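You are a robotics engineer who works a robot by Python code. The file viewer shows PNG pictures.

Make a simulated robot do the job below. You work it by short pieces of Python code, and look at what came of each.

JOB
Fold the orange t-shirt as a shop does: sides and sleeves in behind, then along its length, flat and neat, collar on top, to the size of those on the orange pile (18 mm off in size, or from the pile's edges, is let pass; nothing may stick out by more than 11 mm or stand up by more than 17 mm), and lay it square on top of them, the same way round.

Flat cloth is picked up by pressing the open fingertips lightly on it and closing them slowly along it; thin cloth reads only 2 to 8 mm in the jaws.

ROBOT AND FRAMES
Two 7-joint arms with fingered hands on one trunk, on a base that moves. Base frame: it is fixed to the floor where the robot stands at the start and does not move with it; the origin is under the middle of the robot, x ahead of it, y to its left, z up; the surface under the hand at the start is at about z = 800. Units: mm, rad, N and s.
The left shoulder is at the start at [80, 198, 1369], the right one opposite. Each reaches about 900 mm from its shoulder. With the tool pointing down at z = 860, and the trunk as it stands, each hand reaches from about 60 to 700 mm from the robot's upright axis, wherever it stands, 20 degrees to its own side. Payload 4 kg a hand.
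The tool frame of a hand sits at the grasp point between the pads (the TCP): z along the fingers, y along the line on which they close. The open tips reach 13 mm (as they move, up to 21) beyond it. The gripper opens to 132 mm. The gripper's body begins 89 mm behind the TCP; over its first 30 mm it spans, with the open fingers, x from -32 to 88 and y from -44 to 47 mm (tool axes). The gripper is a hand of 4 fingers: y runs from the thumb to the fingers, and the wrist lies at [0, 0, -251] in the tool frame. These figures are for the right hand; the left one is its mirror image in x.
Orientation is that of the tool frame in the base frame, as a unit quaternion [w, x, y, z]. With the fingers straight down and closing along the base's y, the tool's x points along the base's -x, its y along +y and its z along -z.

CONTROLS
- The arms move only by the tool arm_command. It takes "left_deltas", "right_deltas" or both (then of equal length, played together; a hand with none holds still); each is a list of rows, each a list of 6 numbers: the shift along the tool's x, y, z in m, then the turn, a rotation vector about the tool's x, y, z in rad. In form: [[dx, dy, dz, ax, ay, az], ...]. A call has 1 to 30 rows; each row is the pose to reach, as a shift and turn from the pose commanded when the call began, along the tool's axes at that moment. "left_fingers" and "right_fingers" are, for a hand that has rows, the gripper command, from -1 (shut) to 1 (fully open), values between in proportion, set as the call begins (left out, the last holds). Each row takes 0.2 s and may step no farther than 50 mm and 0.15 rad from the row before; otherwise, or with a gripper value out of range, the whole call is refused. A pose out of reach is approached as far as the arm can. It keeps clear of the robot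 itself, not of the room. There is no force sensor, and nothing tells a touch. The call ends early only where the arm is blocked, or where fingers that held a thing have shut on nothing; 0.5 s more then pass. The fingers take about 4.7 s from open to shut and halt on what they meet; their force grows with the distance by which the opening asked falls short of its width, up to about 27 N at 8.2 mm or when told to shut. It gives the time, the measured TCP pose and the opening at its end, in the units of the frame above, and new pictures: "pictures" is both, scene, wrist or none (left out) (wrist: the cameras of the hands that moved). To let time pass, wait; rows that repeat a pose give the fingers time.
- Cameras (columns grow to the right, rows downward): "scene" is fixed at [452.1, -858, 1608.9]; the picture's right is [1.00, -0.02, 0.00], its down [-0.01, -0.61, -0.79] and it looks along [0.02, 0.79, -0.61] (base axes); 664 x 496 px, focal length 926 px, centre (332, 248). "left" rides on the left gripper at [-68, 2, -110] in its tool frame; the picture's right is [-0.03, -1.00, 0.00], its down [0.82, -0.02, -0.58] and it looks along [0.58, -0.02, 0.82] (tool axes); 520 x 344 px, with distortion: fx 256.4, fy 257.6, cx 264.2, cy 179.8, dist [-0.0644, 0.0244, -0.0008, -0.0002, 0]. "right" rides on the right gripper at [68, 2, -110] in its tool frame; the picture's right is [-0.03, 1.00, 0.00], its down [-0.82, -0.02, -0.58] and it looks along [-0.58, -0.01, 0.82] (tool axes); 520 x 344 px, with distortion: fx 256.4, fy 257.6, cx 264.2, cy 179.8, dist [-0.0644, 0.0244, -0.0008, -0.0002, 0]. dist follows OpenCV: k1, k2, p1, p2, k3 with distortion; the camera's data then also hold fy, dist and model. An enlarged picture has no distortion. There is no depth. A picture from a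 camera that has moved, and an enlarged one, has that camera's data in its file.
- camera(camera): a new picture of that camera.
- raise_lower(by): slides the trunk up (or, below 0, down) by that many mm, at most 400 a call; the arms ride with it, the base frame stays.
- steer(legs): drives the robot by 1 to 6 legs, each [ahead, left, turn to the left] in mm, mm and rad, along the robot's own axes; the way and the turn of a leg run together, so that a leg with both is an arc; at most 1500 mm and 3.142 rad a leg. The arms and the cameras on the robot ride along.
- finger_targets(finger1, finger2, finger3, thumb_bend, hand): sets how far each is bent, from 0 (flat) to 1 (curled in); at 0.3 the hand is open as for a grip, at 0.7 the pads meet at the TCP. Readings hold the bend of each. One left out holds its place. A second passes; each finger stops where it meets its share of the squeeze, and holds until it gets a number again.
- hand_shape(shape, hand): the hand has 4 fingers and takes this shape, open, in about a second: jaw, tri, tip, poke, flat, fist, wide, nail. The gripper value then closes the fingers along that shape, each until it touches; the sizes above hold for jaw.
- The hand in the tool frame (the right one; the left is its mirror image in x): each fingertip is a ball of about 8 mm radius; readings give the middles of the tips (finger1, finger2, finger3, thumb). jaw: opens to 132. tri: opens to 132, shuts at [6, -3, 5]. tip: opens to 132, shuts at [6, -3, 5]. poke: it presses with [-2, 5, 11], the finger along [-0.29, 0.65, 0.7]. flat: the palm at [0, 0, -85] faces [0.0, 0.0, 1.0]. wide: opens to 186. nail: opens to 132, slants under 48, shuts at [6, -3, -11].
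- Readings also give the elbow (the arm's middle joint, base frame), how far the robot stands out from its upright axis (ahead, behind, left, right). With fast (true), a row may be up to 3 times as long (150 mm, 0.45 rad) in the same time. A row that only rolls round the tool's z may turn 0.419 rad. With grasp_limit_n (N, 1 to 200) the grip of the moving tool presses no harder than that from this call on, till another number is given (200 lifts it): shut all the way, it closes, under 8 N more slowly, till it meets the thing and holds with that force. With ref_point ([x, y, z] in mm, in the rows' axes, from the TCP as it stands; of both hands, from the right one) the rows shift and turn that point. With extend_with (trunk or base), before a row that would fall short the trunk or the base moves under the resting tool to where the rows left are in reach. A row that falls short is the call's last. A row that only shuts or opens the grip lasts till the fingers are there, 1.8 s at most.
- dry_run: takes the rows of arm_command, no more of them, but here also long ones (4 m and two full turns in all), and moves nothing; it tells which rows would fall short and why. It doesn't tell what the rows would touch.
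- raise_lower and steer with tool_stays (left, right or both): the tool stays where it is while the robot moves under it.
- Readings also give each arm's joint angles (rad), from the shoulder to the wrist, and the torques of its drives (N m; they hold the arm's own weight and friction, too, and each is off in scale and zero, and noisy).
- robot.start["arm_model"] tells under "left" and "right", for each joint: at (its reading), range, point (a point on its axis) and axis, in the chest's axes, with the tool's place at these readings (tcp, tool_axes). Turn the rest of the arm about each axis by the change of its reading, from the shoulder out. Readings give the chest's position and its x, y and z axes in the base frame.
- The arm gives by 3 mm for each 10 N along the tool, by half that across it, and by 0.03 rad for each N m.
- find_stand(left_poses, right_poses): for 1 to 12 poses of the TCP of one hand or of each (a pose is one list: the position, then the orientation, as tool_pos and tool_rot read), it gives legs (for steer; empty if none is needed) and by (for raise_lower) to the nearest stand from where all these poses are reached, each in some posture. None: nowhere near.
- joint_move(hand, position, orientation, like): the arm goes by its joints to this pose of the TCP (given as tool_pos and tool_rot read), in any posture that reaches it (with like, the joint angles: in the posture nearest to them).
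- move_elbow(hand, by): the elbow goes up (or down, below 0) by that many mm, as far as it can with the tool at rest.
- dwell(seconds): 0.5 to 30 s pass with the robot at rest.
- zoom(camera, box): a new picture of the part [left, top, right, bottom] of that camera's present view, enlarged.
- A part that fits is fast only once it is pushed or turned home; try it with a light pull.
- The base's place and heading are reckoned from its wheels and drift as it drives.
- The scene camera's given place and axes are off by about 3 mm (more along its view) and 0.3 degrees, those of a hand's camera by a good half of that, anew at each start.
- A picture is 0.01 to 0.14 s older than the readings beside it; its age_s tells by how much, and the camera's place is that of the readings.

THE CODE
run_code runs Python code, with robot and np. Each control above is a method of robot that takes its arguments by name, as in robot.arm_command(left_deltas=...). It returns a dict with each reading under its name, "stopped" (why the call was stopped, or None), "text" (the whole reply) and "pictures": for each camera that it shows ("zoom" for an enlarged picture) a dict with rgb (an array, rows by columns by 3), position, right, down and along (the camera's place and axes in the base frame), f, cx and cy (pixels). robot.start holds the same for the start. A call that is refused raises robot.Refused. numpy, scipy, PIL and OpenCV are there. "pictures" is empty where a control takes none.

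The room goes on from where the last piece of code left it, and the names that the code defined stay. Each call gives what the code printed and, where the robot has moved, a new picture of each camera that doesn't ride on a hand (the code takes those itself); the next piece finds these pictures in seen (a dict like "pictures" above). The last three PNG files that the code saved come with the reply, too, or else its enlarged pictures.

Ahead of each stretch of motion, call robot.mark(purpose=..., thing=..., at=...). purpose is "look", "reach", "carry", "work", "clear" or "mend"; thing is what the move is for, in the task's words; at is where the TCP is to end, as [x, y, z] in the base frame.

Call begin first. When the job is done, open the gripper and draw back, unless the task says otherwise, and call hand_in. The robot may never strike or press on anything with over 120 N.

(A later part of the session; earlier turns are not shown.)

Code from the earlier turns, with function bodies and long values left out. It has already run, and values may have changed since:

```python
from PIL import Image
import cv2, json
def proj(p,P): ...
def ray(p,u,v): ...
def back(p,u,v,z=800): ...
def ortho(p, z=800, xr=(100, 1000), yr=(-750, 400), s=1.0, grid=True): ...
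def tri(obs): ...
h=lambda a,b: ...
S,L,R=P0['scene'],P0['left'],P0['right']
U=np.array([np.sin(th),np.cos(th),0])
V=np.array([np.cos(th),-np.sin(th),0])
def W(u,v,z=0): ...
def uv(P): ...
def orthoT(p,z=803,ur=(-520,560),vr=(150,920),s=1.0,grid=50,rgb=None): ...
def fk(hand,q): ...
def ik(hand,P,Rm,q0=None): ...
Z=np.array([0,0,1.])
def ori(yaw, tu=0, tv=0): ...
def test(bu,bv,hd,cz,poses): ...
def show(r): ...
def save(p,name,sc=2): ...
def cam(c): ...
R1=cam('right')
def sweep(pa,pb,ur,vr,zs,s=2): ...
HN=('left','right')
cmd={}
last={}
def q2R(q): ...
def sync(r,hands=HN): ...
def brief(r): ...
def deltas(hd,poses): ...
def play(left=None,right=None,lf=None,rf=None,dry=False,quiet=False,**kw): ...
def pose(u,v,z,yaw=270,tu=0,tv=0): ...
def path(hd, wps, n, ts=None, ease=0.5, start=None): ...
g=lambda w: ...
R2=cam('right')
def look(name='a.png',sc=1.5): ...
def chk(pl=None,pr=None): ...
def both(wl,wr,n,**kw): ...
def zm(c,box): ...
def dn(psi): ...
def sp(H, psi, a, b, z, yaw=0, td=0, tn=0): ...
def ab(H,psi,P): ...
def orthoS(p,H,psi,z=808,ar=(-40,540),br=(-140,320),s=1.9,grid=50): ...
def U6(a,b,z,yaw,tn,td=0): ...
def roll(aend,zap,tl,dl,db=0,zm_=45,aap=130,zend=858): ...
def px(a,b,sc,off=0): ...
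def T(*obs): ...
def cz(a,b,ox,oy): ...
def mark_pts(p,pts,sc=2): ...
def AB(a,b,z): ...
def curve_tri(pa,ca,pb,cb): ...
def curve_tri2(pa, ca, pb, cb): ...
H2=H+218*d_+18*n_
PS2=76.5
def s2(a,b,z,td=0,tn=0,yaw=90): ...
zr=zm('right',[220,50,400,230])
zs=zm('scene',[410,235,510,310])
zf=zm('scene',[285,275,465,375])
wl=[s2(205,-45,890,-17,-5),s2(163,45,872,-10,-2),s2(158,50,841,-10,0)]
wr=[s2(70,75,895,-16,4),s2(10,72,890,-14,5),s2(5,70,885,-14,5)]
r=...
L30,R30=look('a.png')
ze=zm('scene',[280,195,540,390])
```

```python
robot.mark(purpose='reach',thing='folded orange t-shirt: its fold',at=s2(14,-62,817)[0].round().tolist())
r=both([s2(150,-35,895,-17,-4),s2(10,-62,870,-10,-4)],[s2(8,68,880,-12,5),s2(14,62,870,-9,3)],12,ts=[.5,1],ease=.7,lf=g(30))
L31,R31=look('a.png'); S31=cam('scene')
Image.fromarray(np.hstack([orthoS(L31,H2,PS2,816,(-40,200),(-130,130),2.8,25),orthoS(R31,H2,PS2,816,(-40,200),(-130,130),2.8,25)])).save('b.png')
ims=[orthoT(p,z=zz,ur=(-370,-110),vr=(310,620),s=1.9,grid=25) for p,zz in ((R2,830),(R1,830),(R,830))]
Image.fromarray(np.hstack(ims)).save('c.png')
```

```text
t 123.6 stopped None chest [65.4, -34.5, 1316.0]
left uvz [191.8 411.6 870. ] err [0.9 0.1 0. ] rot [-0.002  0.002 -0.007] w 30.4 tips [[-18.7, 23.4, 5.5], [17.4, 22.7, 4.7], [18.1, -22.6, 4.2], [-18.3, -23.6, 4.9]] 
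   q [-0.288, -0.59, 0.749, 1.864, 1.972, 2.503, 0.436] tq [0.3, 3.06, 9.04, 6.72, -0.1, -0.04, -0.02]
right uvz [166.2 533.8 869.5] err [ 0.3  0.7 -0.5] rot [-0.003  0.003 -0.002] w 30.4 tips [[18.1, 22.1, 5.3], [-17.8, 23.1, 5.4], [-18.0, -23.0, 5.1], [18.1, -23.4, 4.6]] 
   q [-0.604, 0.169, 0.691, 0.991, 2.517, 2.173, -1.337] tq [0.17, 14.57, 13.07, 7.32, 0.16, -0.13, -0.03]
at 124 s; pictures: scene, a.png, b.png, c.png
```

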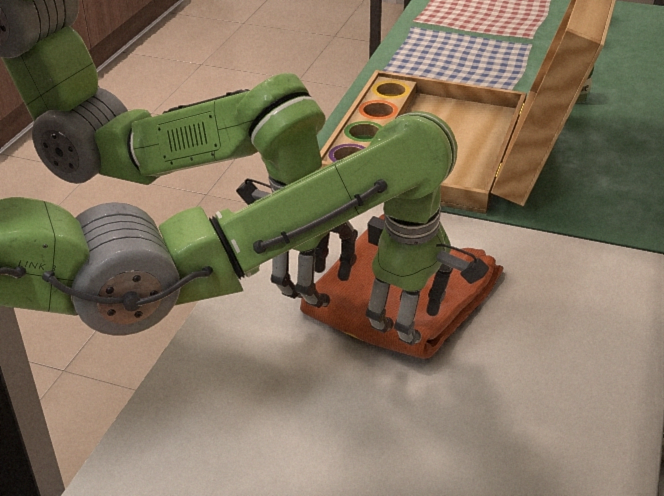

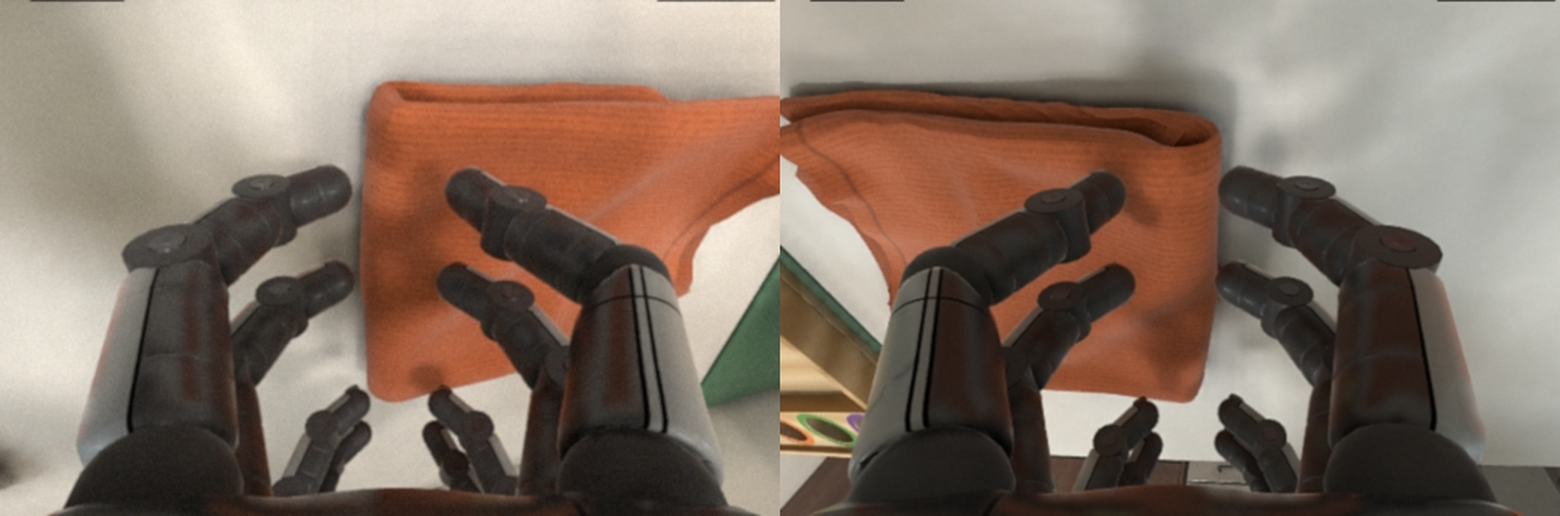

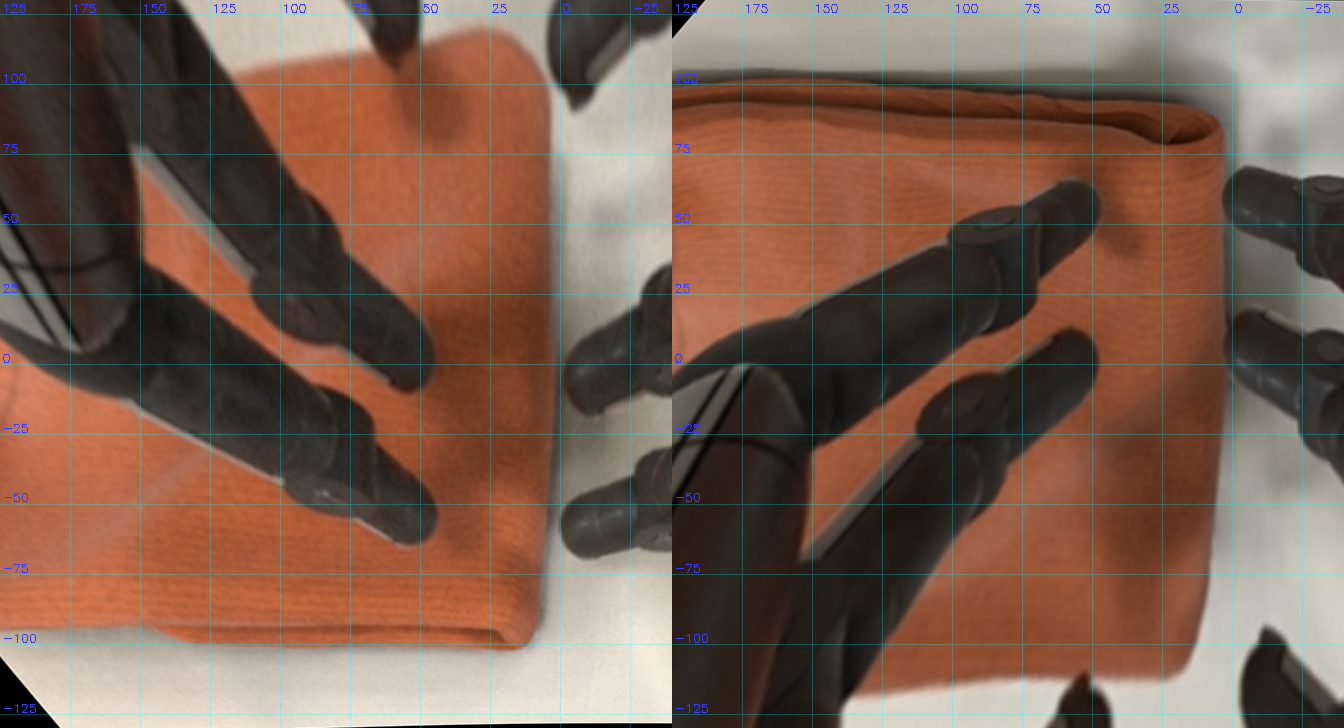

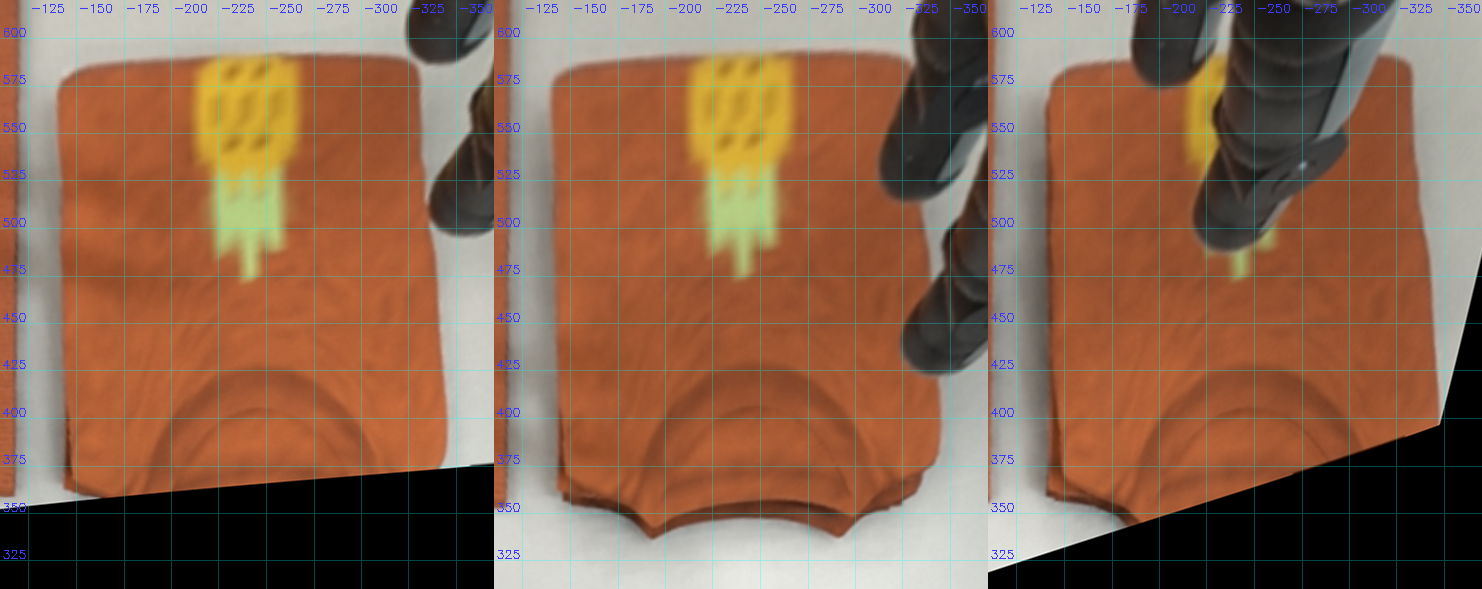

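```python
H3=np.array([-235.,590.]); PS3=1.7
def s3(a,b,z,td=0,tn=0,yaw=90): return sp(H3,PS3,a,b,z,yaw,td,tn)
def U3(a,b,z,td=0,tn=0):
    d,n=dn(PS3); p=H3+a*d+b*n; t=td*d+tn*n; return (p[0],p[1],z,270+PS3,t[0],t[1])
seq=[('start',U3(-290,-65,1095,-12,-18),U3(-290,65,1095,-24,-4)),
('mid1',U3(-200,-65,1030,-8,-12),U3(-200,65,1030,-14,0)),
('mid2',U3(-110,-65,945,0,-8),U3(-110,65,945,-2,2)),
('end',U3(-25,-65,856,10,-5),U3(-25,65,856,10,2))]
for b in [(-10,73,-23,1400),(-10,73,-23,1370),(-60,50,-20,1400),(-80,50,-15,1380),(-40,40,-28,1380)]:
    print(b); test(*b,seq)
```

```text
(-10, 73, -23, 1400)
start      0.0 [-1.1 -0.6  1.1  1.9  1.7  2.8  0.1] |   0.0 [ 0.1 -1.1  1.1  2.2  2.4  2.3 -1.3] gap 145
mid1       0.0 [-0.7 -0.4  0.9  1.8  2.   2.7  0. ] |   0.0 [-0.1 -0.7  1.2  1.7  2.3  2.5 -1.3] gap 143
mid2       0.0 [-0.4 -0.1  0.6  1.5  2.3  2.4 -0. ] |   0.0 [-0.2 -0.2  0.9  1.1  2.3  2.4 -1.1] gap 140
end        0.0 [-0.2  0.3  0.3  1.   2.6  2.1 -0. ] |   0.0 [-0.2  0.6  0.2  0.5  2.5  1.9 -0.8] gap 137
(-10, 73, -23, 1370)
start      0.0 [-1.1 -0.8  1.4  1.8  1.7  2.8  0.1] |   0.0 [ 0.1 -1.1  1.3  2.2  2.3  2.5 -1.5] gap 145
mid1       0.0 [-0.7 -0.5  1.1  1.7  1.9  2.7 -0. ] |   0.0 [-0.1 -0.7  1.3  1.6  2.2  2.6 -1.4] gap 143
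mid2       0.0 [-0.4 -0.2  0.9  1.4  2.3  2.5 -0.1] |   0.0 [-0.2 -0.2  1.   1.2  2.2  2.5 -1.2] gap 140
end        0.0 [-0.2  0.2  0.5  1.   2.5  2.2 -0.1] |   0.0 [-0.2  0.6  0.3  0.6  2.4  2.1 -0.9] gap 137
(-60, 50, -20, 1400)
start      0.0 [-1.  -0.7  1.   2.1  1.7  2.8 -0. ] |   0.0 [-0.2 -1.1  1.1  2.3  2.3  2.3 -1. ] gap 145
mid1       0.0 [-0.6 -0.5  0.8  1.9  2.   2.7 -0.2] |   0.0 [-0.2 -0.7  1.2  1.7  2.2  2.4 -1.1] gap 143
mid2       0.0 [-0.3 -0.2  0.6  1.6  2.3  2.5 -0.2] |   0.0 [-0.3 -0.1  0.9  1.1  2.3  2.4 -1. ] gap 140
end        0.0 [-0.2  0.3  0.3  1.   2.6  2.1 -0.2] |   0.0 [-0.3  0.7  0.2  0.5  2.5  1.9 -0.7] gap 137
(-80, 50, -15, 1380)
start      0.0 [-1.  -0.8  1.2  2.   1.8  2.8 -0.1] |   0.0 [-0.2 -1.1  1.1  2.4  2.1  2.5 -1. ] gap 145
mid1       0.0 [-0.6 -0.6  1.   1.8  2.   2.7 -0.2] |   0.0 [-0.2 -0.7  1.2  1.8  2.1  2.6 -1.1] gap 143
mid2       0.0 [-0.4 -0.2  0.8  1.5  2.3  2.5 -0.3] |   0.0 [-0.2 -0.2  0.9  1.3  2.2  2.5 -1.1] gap 140
end        0.0 [-0.2  0.3  0.4  1.   2.5  2.2 -0.2] |   0.0 [-0.2  0.5  0.3  0.7  2.4  2.1 -0.8] gap 137
(-40, 40, -28, 1380)
start      0.0 [-0.9 -0.8  1.2  2.   1.7  2.8  0. ] |   0.0 [-0.3 -1.1  1.4  2.   2.3  2.3 -1.1] gap 145
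mid1       0.0 [-0.5 -0.6  1.   1.8  2.   2.7 -0.2] |   0.0 [-0.3 -0.6  1.4  1.4  2.3  2.4 -1.1] gap 143
mid2       0.0 [-0.2 -0.3  0.8  1.5  2.3  2.5 -0.2] |   0.0 [-0.4 -0.   1.   0.9  2.3  2.3 -1. ] gap 140
end        0.0 [-0.1  0.2  0.4  1.   2.5  2.2 -0.2] |   6.6 [-0.4  1.1 -0.2  0.3  2.6  1.7 -0.6] gap 137
at 124 s; pictures: none, as the robot has not moved
```

```python
r=both([s2(13,-70,816,-8,-2)],[s2(11,60,816,-8,2)],7,ease=1)
L32,R32=look('a.png'); ze=zm('scene',[270,260,490,400]); save(ze,'b.png',1.8)
```

```text
t 125.2 stopped None chest [64.6, -34.8, 1316.3]
left uvz [196.7 405.4 817.7] err [1.  0.9 1.7] rot [-0.002  0.005  0.001] w 30.7 tips [[-17.8, 21.7, 5.0], [17.4, 22.7, 4.7], [18.1, -22.6, 4.2], [-18.3, -23.6, 4.9]] 
   q [-0.244, -0.518, 0.571, 1.838, 2.14, 2.323, 0.557] tq [0.6, 1.94, 6.66, 4.41, -0.01, 0.24, -0.06]
right uvz [164.2 530.7 818.4] err [0.8 0.3 2.4] rot [-0.003  0.005  0.001] w 30.7 tips [[18.1, 22.1, 5.3], [-17.8, 23.1, 5.4], [-18.0, -23.0, 5.1], [18.1, -23.4, 4.6]] 
   q [-0.616, 0.187, 0.572, 0.972, 2.594, 1.993, -1.243] tq [-0.79, 11.32, 9.76, 5.87, 0.19, 0.02, 0.0]
at 125 s; pictures: scene, a.png, b.png
```

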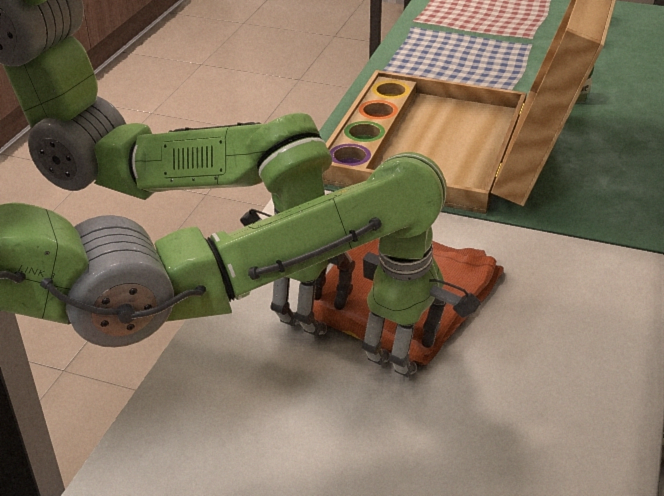

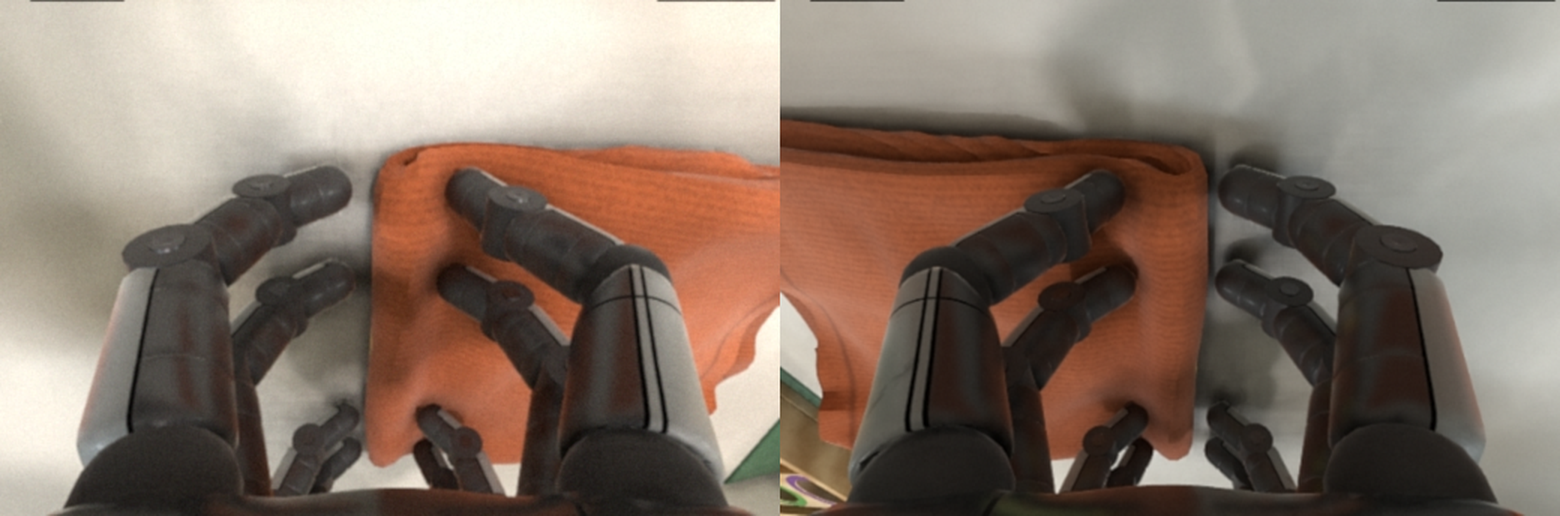

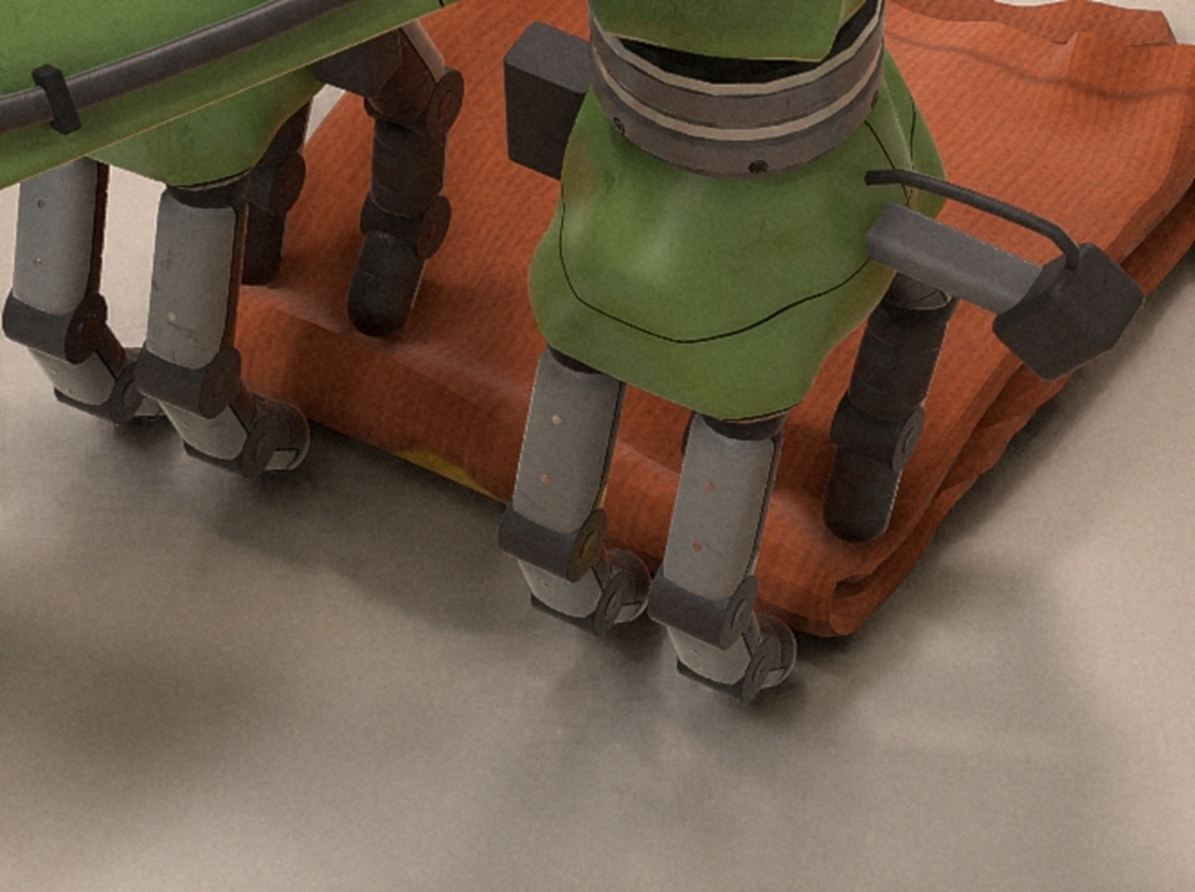

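```python
r=both([s2(25,-70,817,-8,-2),s2(25.5,-70,817.5,-8,-2)],[s2(23,60,817,-8,2),s2(23.5,60,817.5,-8,2)],8,ts=[.62,1],ease=0,lf=-1,rf=-1,grasp_limit_n=12)
L33,R33=look('a.png'); ze=zm('scene',[270,260,490,400]); save(ze,'b.png',1.8)
```

```text
t 127.5 stopped None chest [63.8, -34.6, 1316.1]
left uvz [207.8 407.8 819.6] err [-0.1  0.4  2.1] rot [-0.002  0.003  0.001] w 6.9 tips [[-18.5, 5.1, 5.6], [17.8, 9.8, 5.5], [18.6, -11.6, 4.9], [-19.4, -14.9, 5.5]] 
   q [-0.201, -0.515, 0.578, 1.834, 2.147, 2.32, 0.517] tq [0.91, 1.2, 6.15, 4.35, 0.01, 0.18, -0.1]
right uvz [176.7 533.7 821.1] err [1.1 0.3 3.6] rot [-0.003  0.009  0.001] w 5.3 tips [[18.1, 10.1, 5.1], [-17.5, 9.2, 4.9], [-18.2, -12.2, 5.3], [18.1, -9.5, 4.5]] 
   q [-0.63, 0.236, 0.55, 0.937, 2.602, 1.974, -1.22] tq [0.31, 10.57, 9.09, 4.67, -0.54, -0.18, -0.01]
at 128 s; pictures: scene, a.png, b.png
```

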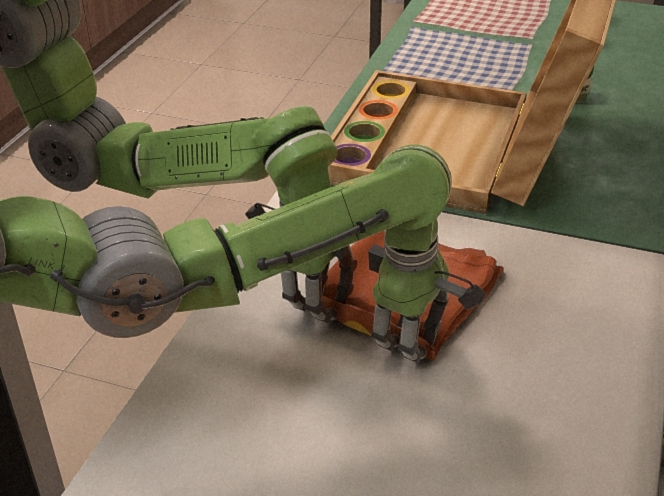

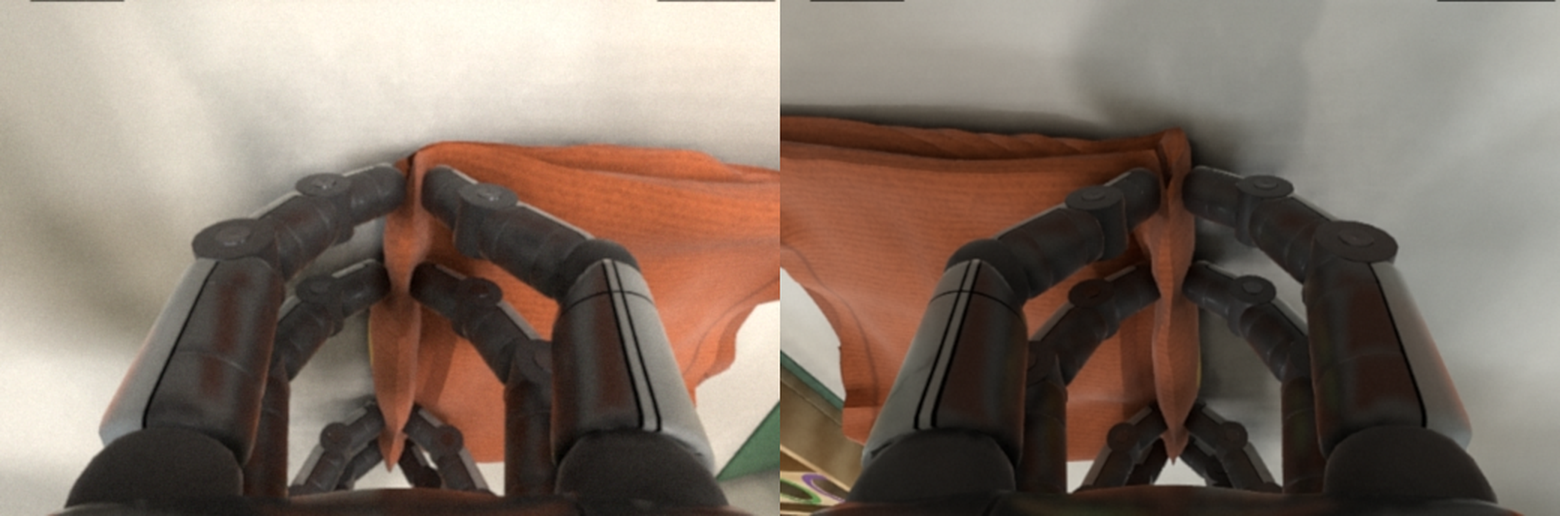

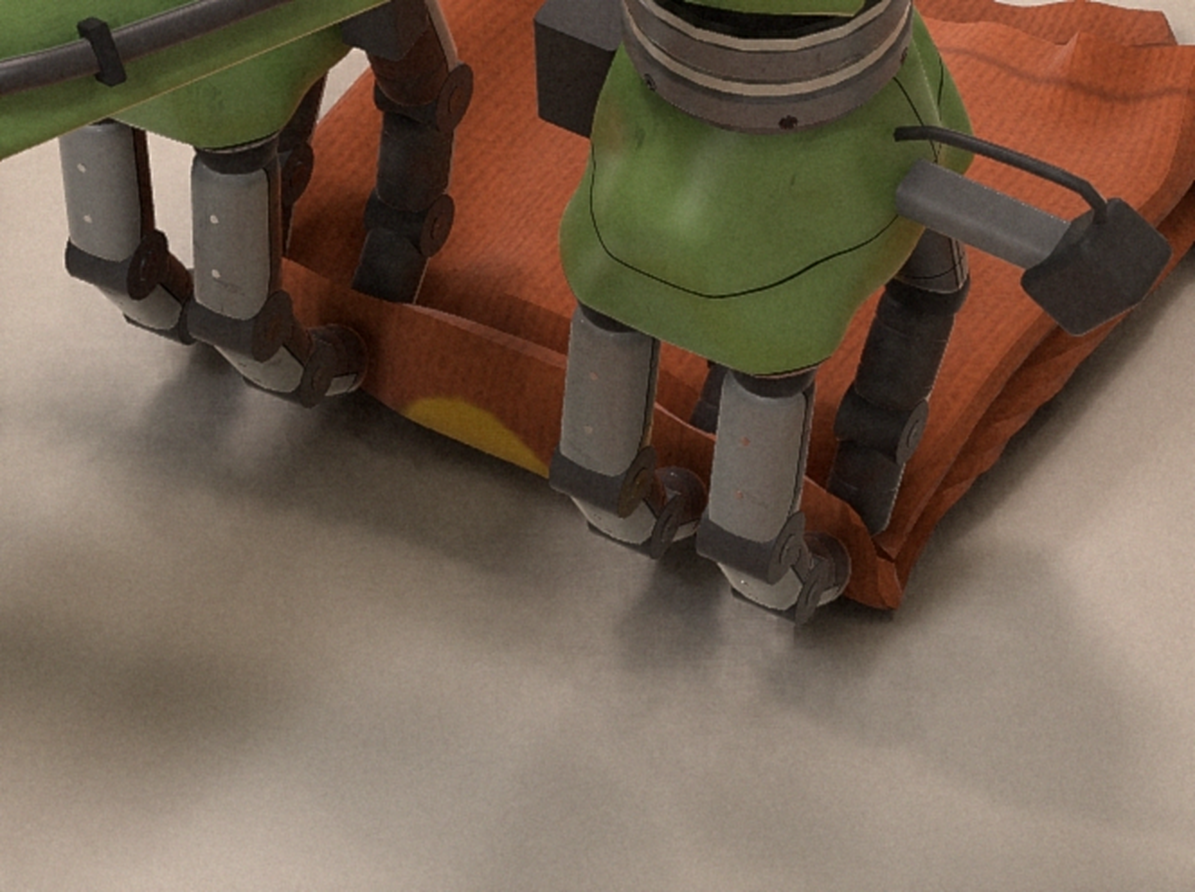

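```python
robot.mark(purpose='carry',thing='folded orange t-shirt',at=s3(-25,65,856)[0].round().tolist())
wl=[s2(27,-70.5,880,-10,-5),s2(15,-71,960,-15,-12),s2(-15,-71,1035,-18,-17)]
wr=[s2(25,60.5,880,-10,2),s2(13,61,960,-15,2),s2(-17,61,1035,-20,1)]
r=both(wl,wr,16,ease=.6)
if r:
    r=robot.raise_lower(by=70); last.update(r); sync(r); brief(r)
    L34,R34=look('a.png'); S34=cam('scene'); ze=zm('scene',[200,120,520,400]); save(ze,'b.png',1.8)
```

```text
t 131.9 stopped None chest [65.1, -34.6, 1316.0]
left uvz [ 170.2  397.4 1034. ] err [ 1.4  0.4 -1. ] rot [ 0.004 -0.001 -0.003] w 6.2 tips [[-18.4, 3.7, 5.0], [17.3, 8.3, 5.0], [17.9, -11.6, 5.6], [-18.7, -13.5, 5.1]] 
   q [-0.55, -0.997, 1.36, 1.96, 1.487, 2.808, 0.274] tq [0.66, 1.48, 9.58, 5.67, -0.32, -0.37, -0.06]
right uvz [ 136.8  524.7 1034.8] err [ 0.8 -0.1 -0.2] rot [ 0.003 -0.002  0.   ] w 4.9 tips [[18.2, 8.7, 5.5], [-17.5, 9.2, 4.9], [-18.2, -12.2, 5.3], [18.0, -11.2, 5.0]] 
   q [-0.517, -0.058, 1.171, 1.143, 2.318, 2.623, -1.641] tq [-0.09, 12.76, 12.93, 6.41, -0.06, -0.2, 0.01]
t 133.2 stopped None chest [65.0, -34.5, 1384.1]
left uvz [ 170.   397.2 1104.2] err [0. 0. 0.] rot [0. 0. 0.] w 6.2 tips [[-18.4, 3.7, 5.0], [17.3, 8.3, 5.0], [17.9, -11.6, 5.6], [-18.7, -13.5, 5.1]] 
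   q [-0.552, -1.021, 1.391, 1.944, 1.511, 2.784, 0.302] tq [0.12, 1.57, 9.71, 5.6, -0.28, -0.41, -0.02]
right uvz [ 137.3  524.5 1104.2] err [0. 0. 0.] rot [0. 0. 0.] w 4.9 tips [[18.2, 8.7, 5.5], [-17.5, 9.2, 4.9], [-18.2, -12.2, 5.3], [18.0, -11.2, 5.0]] 
   q [-0.518, -0.066, 1.194, 1.122, 2.325, 2.611, -1.632] tq [-0.08, 12.03, 12.84, 6.76, 0.09, -0.27, 0.01]
at 134 s; pictures: scene, a.png, b.png
```

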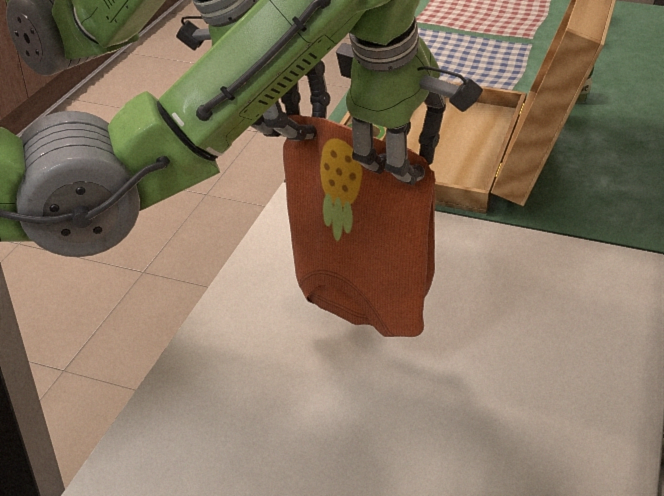

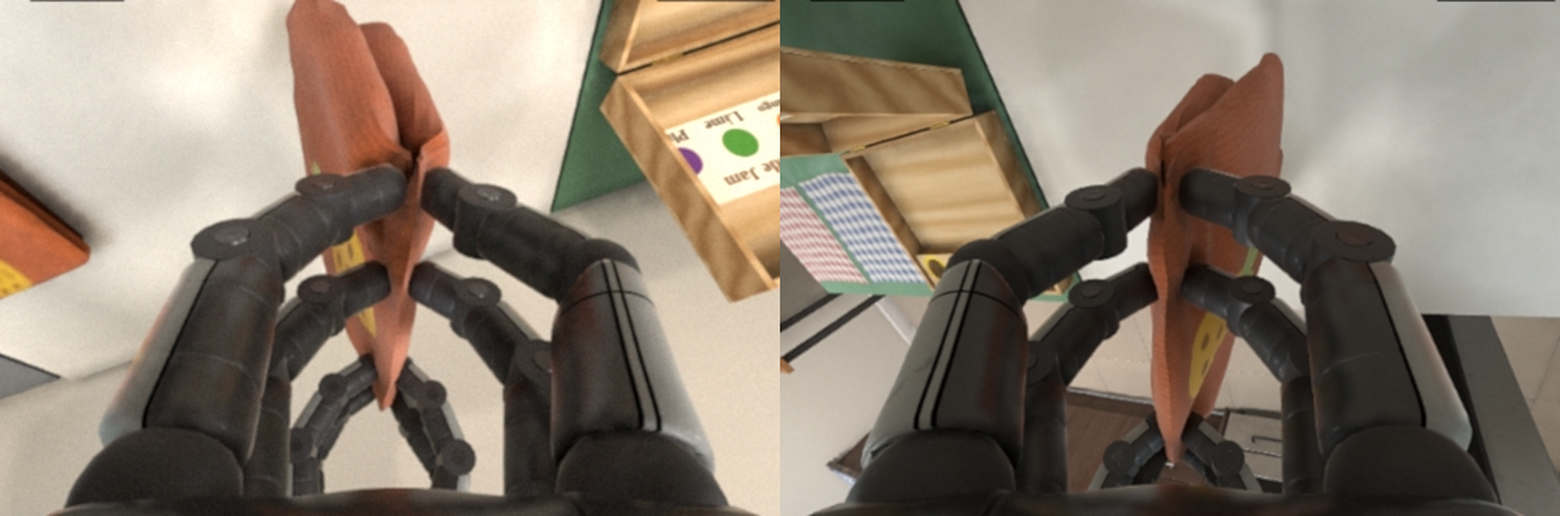

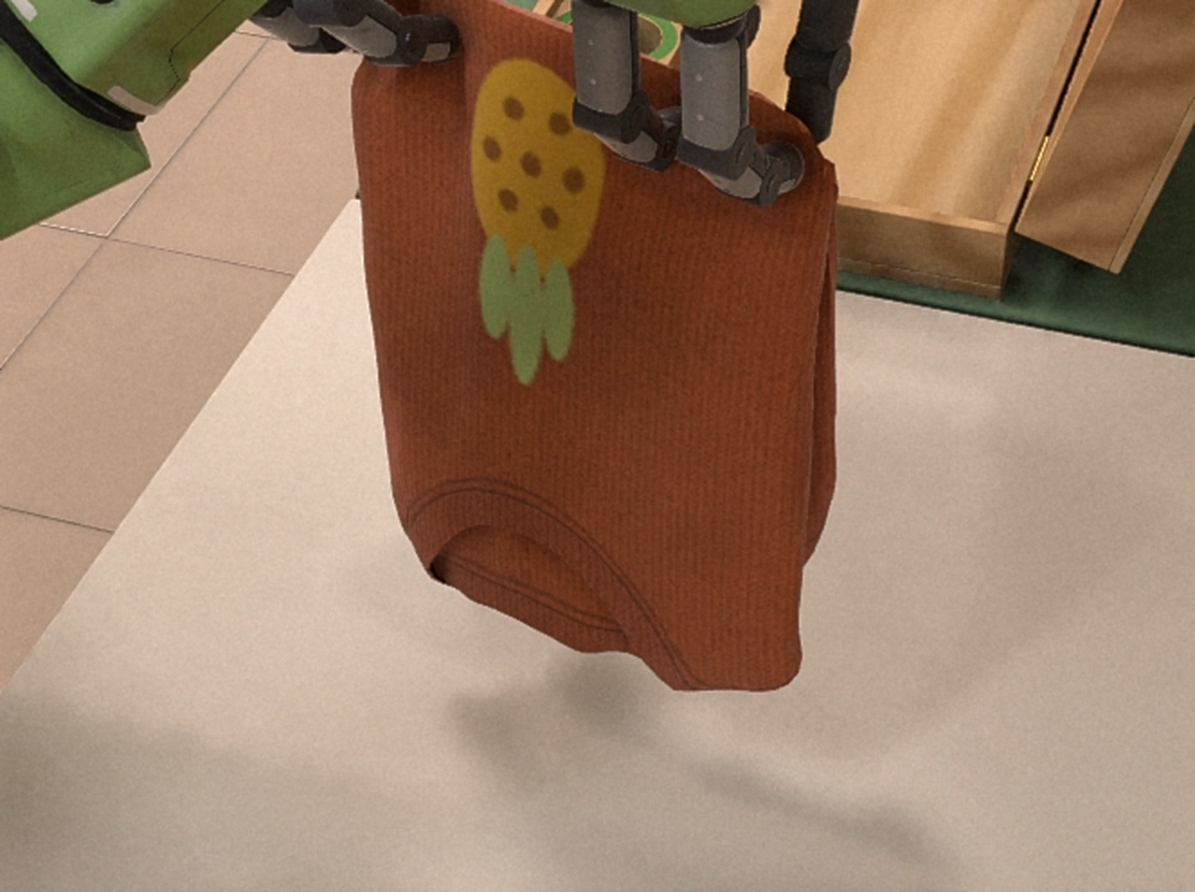

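```python
def orthoV(p,H,psi,a,br,zr,s=3,grid=25):
    d,n=dn(psi); zs_=np.arange(zr[1],zr[0],-1/s); bs=np.arange(br[0],br[1],1/s)
    Zz,B=np.meshgrid(zs_,bs,indexing='ij')
    Uu=H[0]+a*d[0]+B*n[0]; Vv=H[1]+a*d[1]+B*n[1]
    q=proj(p,Uu[...,None]*U+Vv[...,None]*V+Zz[...,None]*Z).astype(np.float32)
    im=np.ascontiguousarray(cv2.remap(p['rgb'],q[...,0],q[...,1],cv2.INTER_CUBIC)); ov=im.copy()
    gz=range(int(np.ceil(zr[0]/grid)*grid),zr[1],grid); gb=range(int(np.ceil(br[0]/grid)*grid),br[1],grid)
    for z_ in gz: r_=int(round((zr[1]-z_)*s)); cv2.line(ov,(0,r_),(im.shape[1],r_),(0,255,255),1)
    for b in gb: c=int(round((b-br[0])*s)); cv2.line(ov,(c,0),(c,im.shape[0]),(0,255,255),1)
    im=cv2.addWeighted(im,.75,ov,.25,0)
    for z_ in gz: cv2.putText(im,str(z_),(2,int((zr[1]-z_)*s)-2),0,0.4,(60,60,255),1)
    for b in gb: cv2.putText(im,str(b),(int((b-br[0])*s)+2,12),0,0.4,(60,60,255),1)
    return im
zs=zm('scene',[230,90,500,350])
Image.fromarray(orthoV(zs,H2,PS2,-22,(-130,130),(810,1140),3)).save('a.png')
for hd in HN:
    for t in last[hd+'_fingertips']: print(hd,ab(H2,PS2,np.array(last[hd+'_tool_pos'])+q2R(last[hd+'_tool_rot'])@np.array(t)))
zc=zm('scene',[280,250,450,350]); save(zc,'b.png',1.8)
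za=zm('left',[160,0,340,130]); zb=zm('right',[210,10,390,140])
Image.fromarray(np.hstack([za['rgb'],zb['rgb']])).resize((1560,520),Image.LANCZOS).save('c.png')
```

```text
left [ -14.9  -87.1 1093.3]
left [ -20.9  -52.7 1102.1]
left [  -1.8  -52.8 1107.7]
left [   1.6  -88.1 1098.3]
right [ -22.1   78.4 1095.7]
right [ -22.9   42.7 1096.8]
right [  -2.6   42.1 1103.7]
right [  -3.6   78.3 1102.9]
at 134 s; pictures: a.png, b.png, c.png
```

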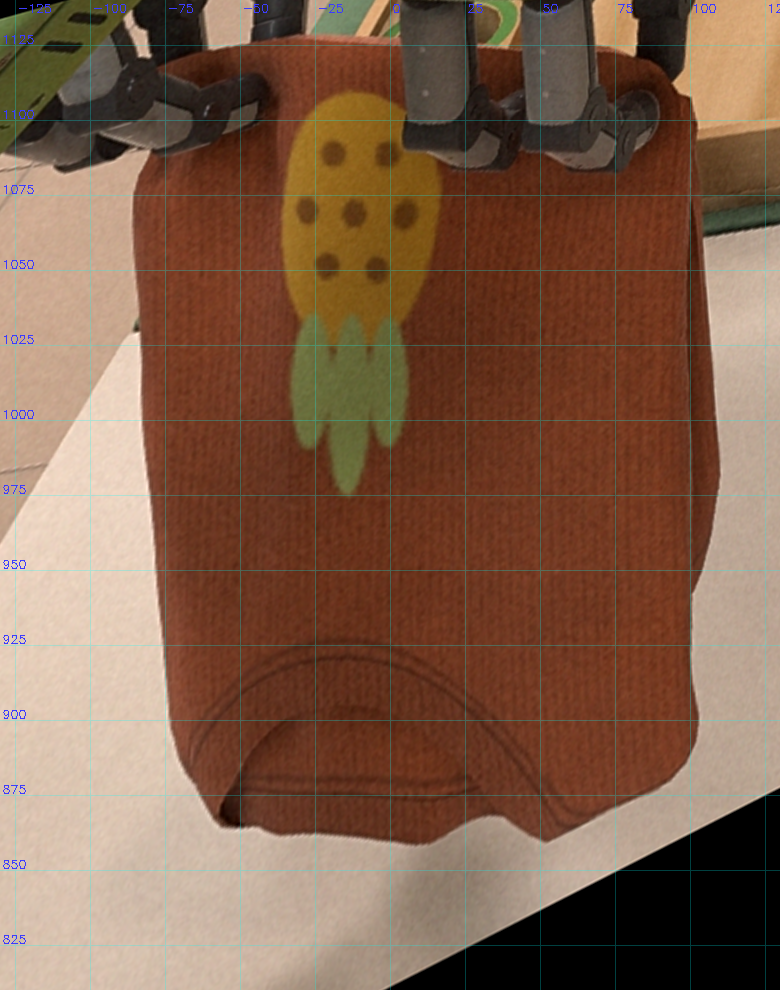

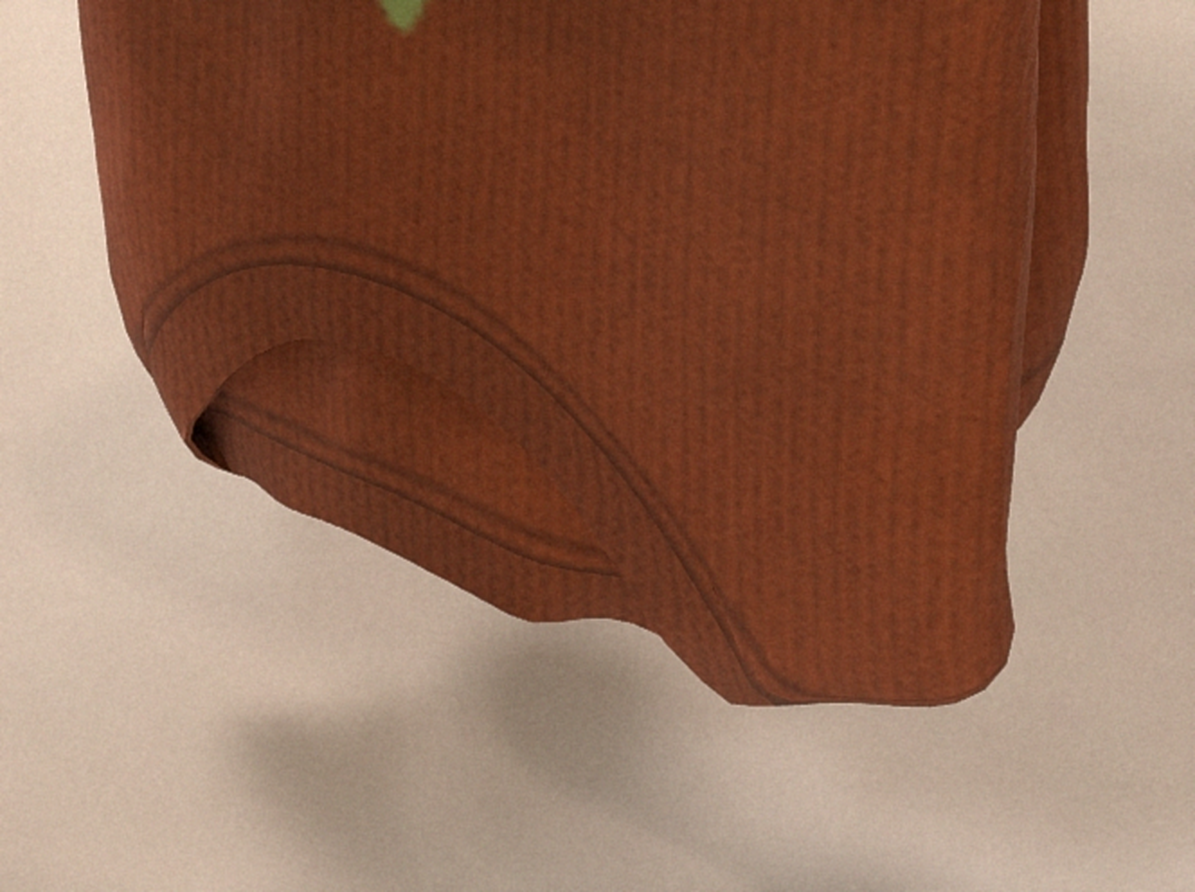

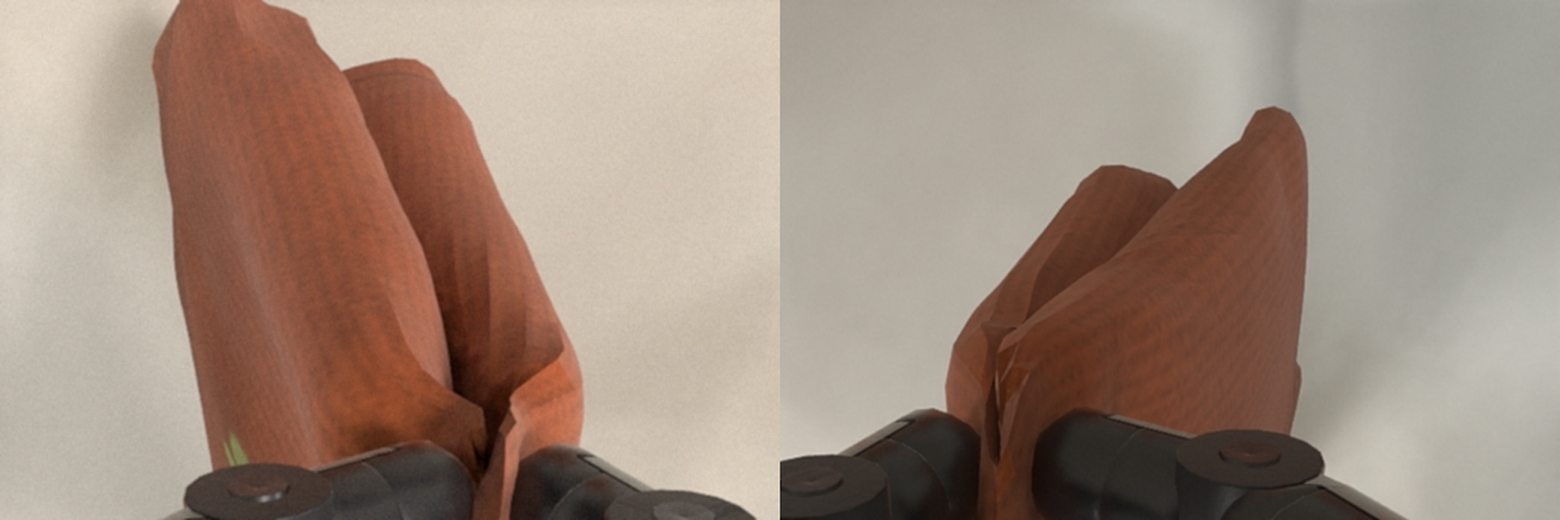

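```python
r=robot.steer(legs=[[0,0,-np.radians(30)]]); last.update(r); sync(r); brief(r); print(r['robot x, y, heading'])
L35,R35=look('a.png')
for hd in HN:
    P,Rm=cmd[hd]; print(hd,ab(H3,PS3,P),'x',uv(Rm[:,0]).round(2),'z',uv(Rm[:,2]).round(2))
wl=[s3(-215,-105,1108,-20,-20,90+25),s3(-315,-65,1100,-16,-20)]
wr=[s3(-160,15,1108,-24,-5,90+25),s3(-315,65,1100,-26,-4)]
print(chk(path('left',wl,16),path('right',wr,16)))
```

```text
t 136.0 stopped None chest [65.5, -35.0, 1383.3]
left uvz [ -15.8  444.3 1104.4] err [0. 0. 0.] rot [0. 0. 0.] w 6.0 tips [[-18.4, 3.7, 5.0], [17.3, 8.3, 5.0], [17.9, -11.6, 5.6], [-18.7, -13.5, 5.1]] 
   q [-0.552, -1.025, 1.398, 1.944, 1.51, 2.786, 0.302] tq [0.96, 1.84, 9.73, 5.82, -0.27, -0.35, -0.1]
right uvz [-107.1  538.4 1104.4] err [0. 0. 0.] rot [0. 0. 0.] w 4.9 tips [[18.2, 8.7, 5.5], [-17.5, 9.1, 4.0], [-18.2, -12.2, 5.3], [18.7, -10.7, 4.7]] 
   q [-0.518, -0.066, 1.197, 1.121, 2.325, 2.615, -1.635] tq [0.19, 12.83, 13.18, 6.53, -0.08, -0.17, 0.0]
[62.4, -32.2, -0.745]
left [-139.1 -223.4 1104.4] x [-0.69  0.66  0.29] z [ 0.02  0.42 -0.91]
right [ -47.8 -129.4 1104.4] x [-0.68  0.73 -0.02] z [ 0.26  0.22 -0.94]
(False, "right hand would fall short: row 15, 16 (row 15: the arm would meet the robot's body; short by 9.0 mm and 0.017 rad; no clear posture reaches the last pose from here; it does with the base -71.0 mm ahead and -71.0 to the left; it does with the tool turned by [-0.227, 0.07, -0.122] rad about the base axes; with extend_with the robot looks for a place from which the rows are in reach)\n")
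at 137 s; pictures: scene, a.png
```

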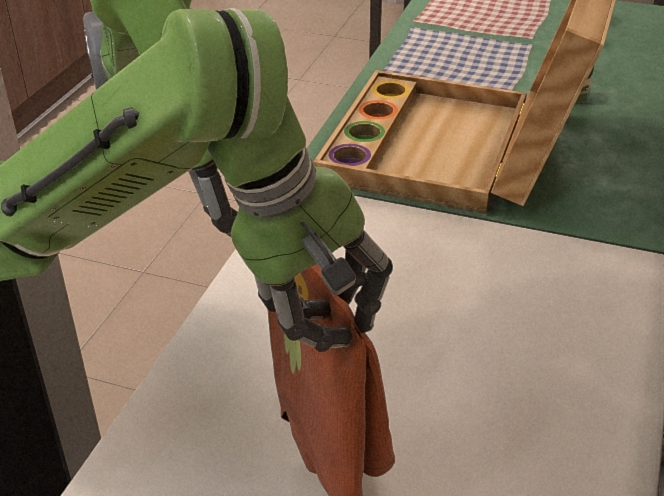

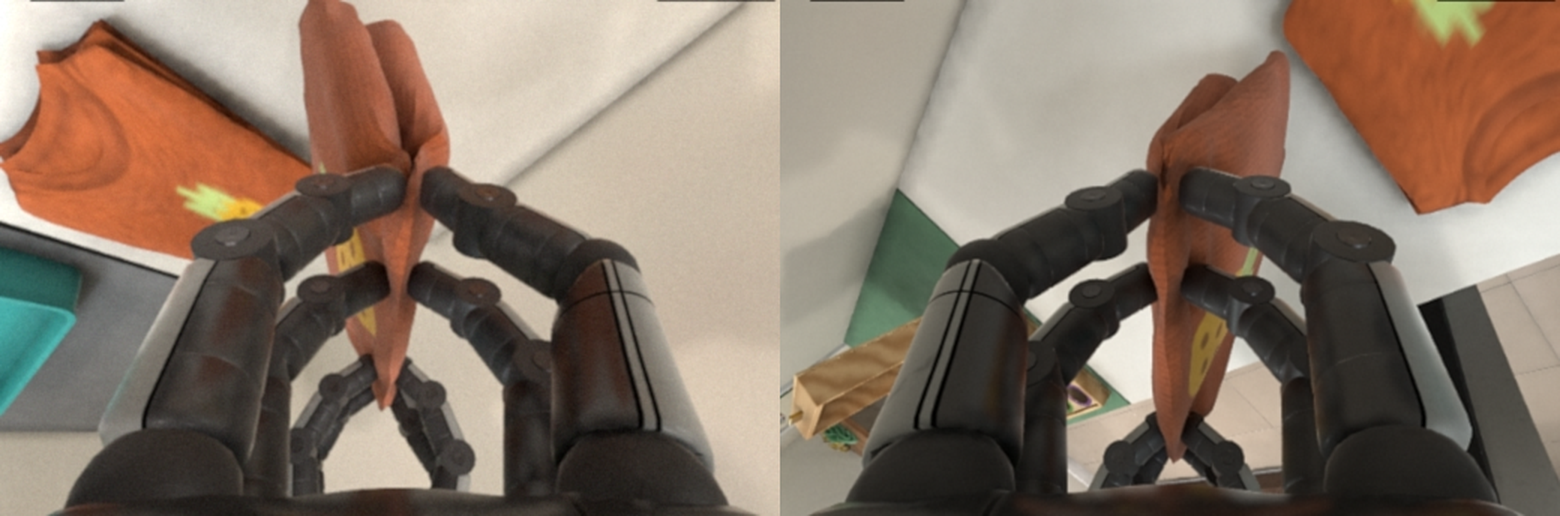

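```python
ims=[orthoS(p,H3,PS3,zz,(-280,30),(-130,130),2,25) for p,zz in ((L35,833),(R35,833),(R1,833))]
Image.fromarray(np.hstack([np.rot90(i,-1) for i in ims])).save('b.png')
def drape(a0,tr,tl):
    w1l=[s3(-215,-120,1108,-20,-20,90+24),s3(a0,-66,1098,tl[0],tl[1])]
    w1r=[s3(-163,2,1108,-24,-8,90+24),s3(a0,66,1098,tr[0],tr[1])]
    return w1l,w1r
for a0 in (-295,-280):
  for tr,tl in [((-24,-8),(-16,-22)),((-20,-14),(-14,-24)),((-18,-18),(-12,-28))]:
    a,b=drape(a0,tr,tl); ok,t=chk(path('left',a,16),path('right',b,16)); print(a0,tr,tl,ok,t[:130])
```

```text
-295 (-24, -8) (-16, -22) True 
-295 (-20, -14) (-14, -24) True 
-295 (-18, -18) (-12, -28) True 
-280 (-24, -8) (-16, -22) True 
-280 (-20, -14) (-14, -24) True 
-280 (-18, -18) (-12, -28) True
at 137 s; pictures: scene, b.png
```

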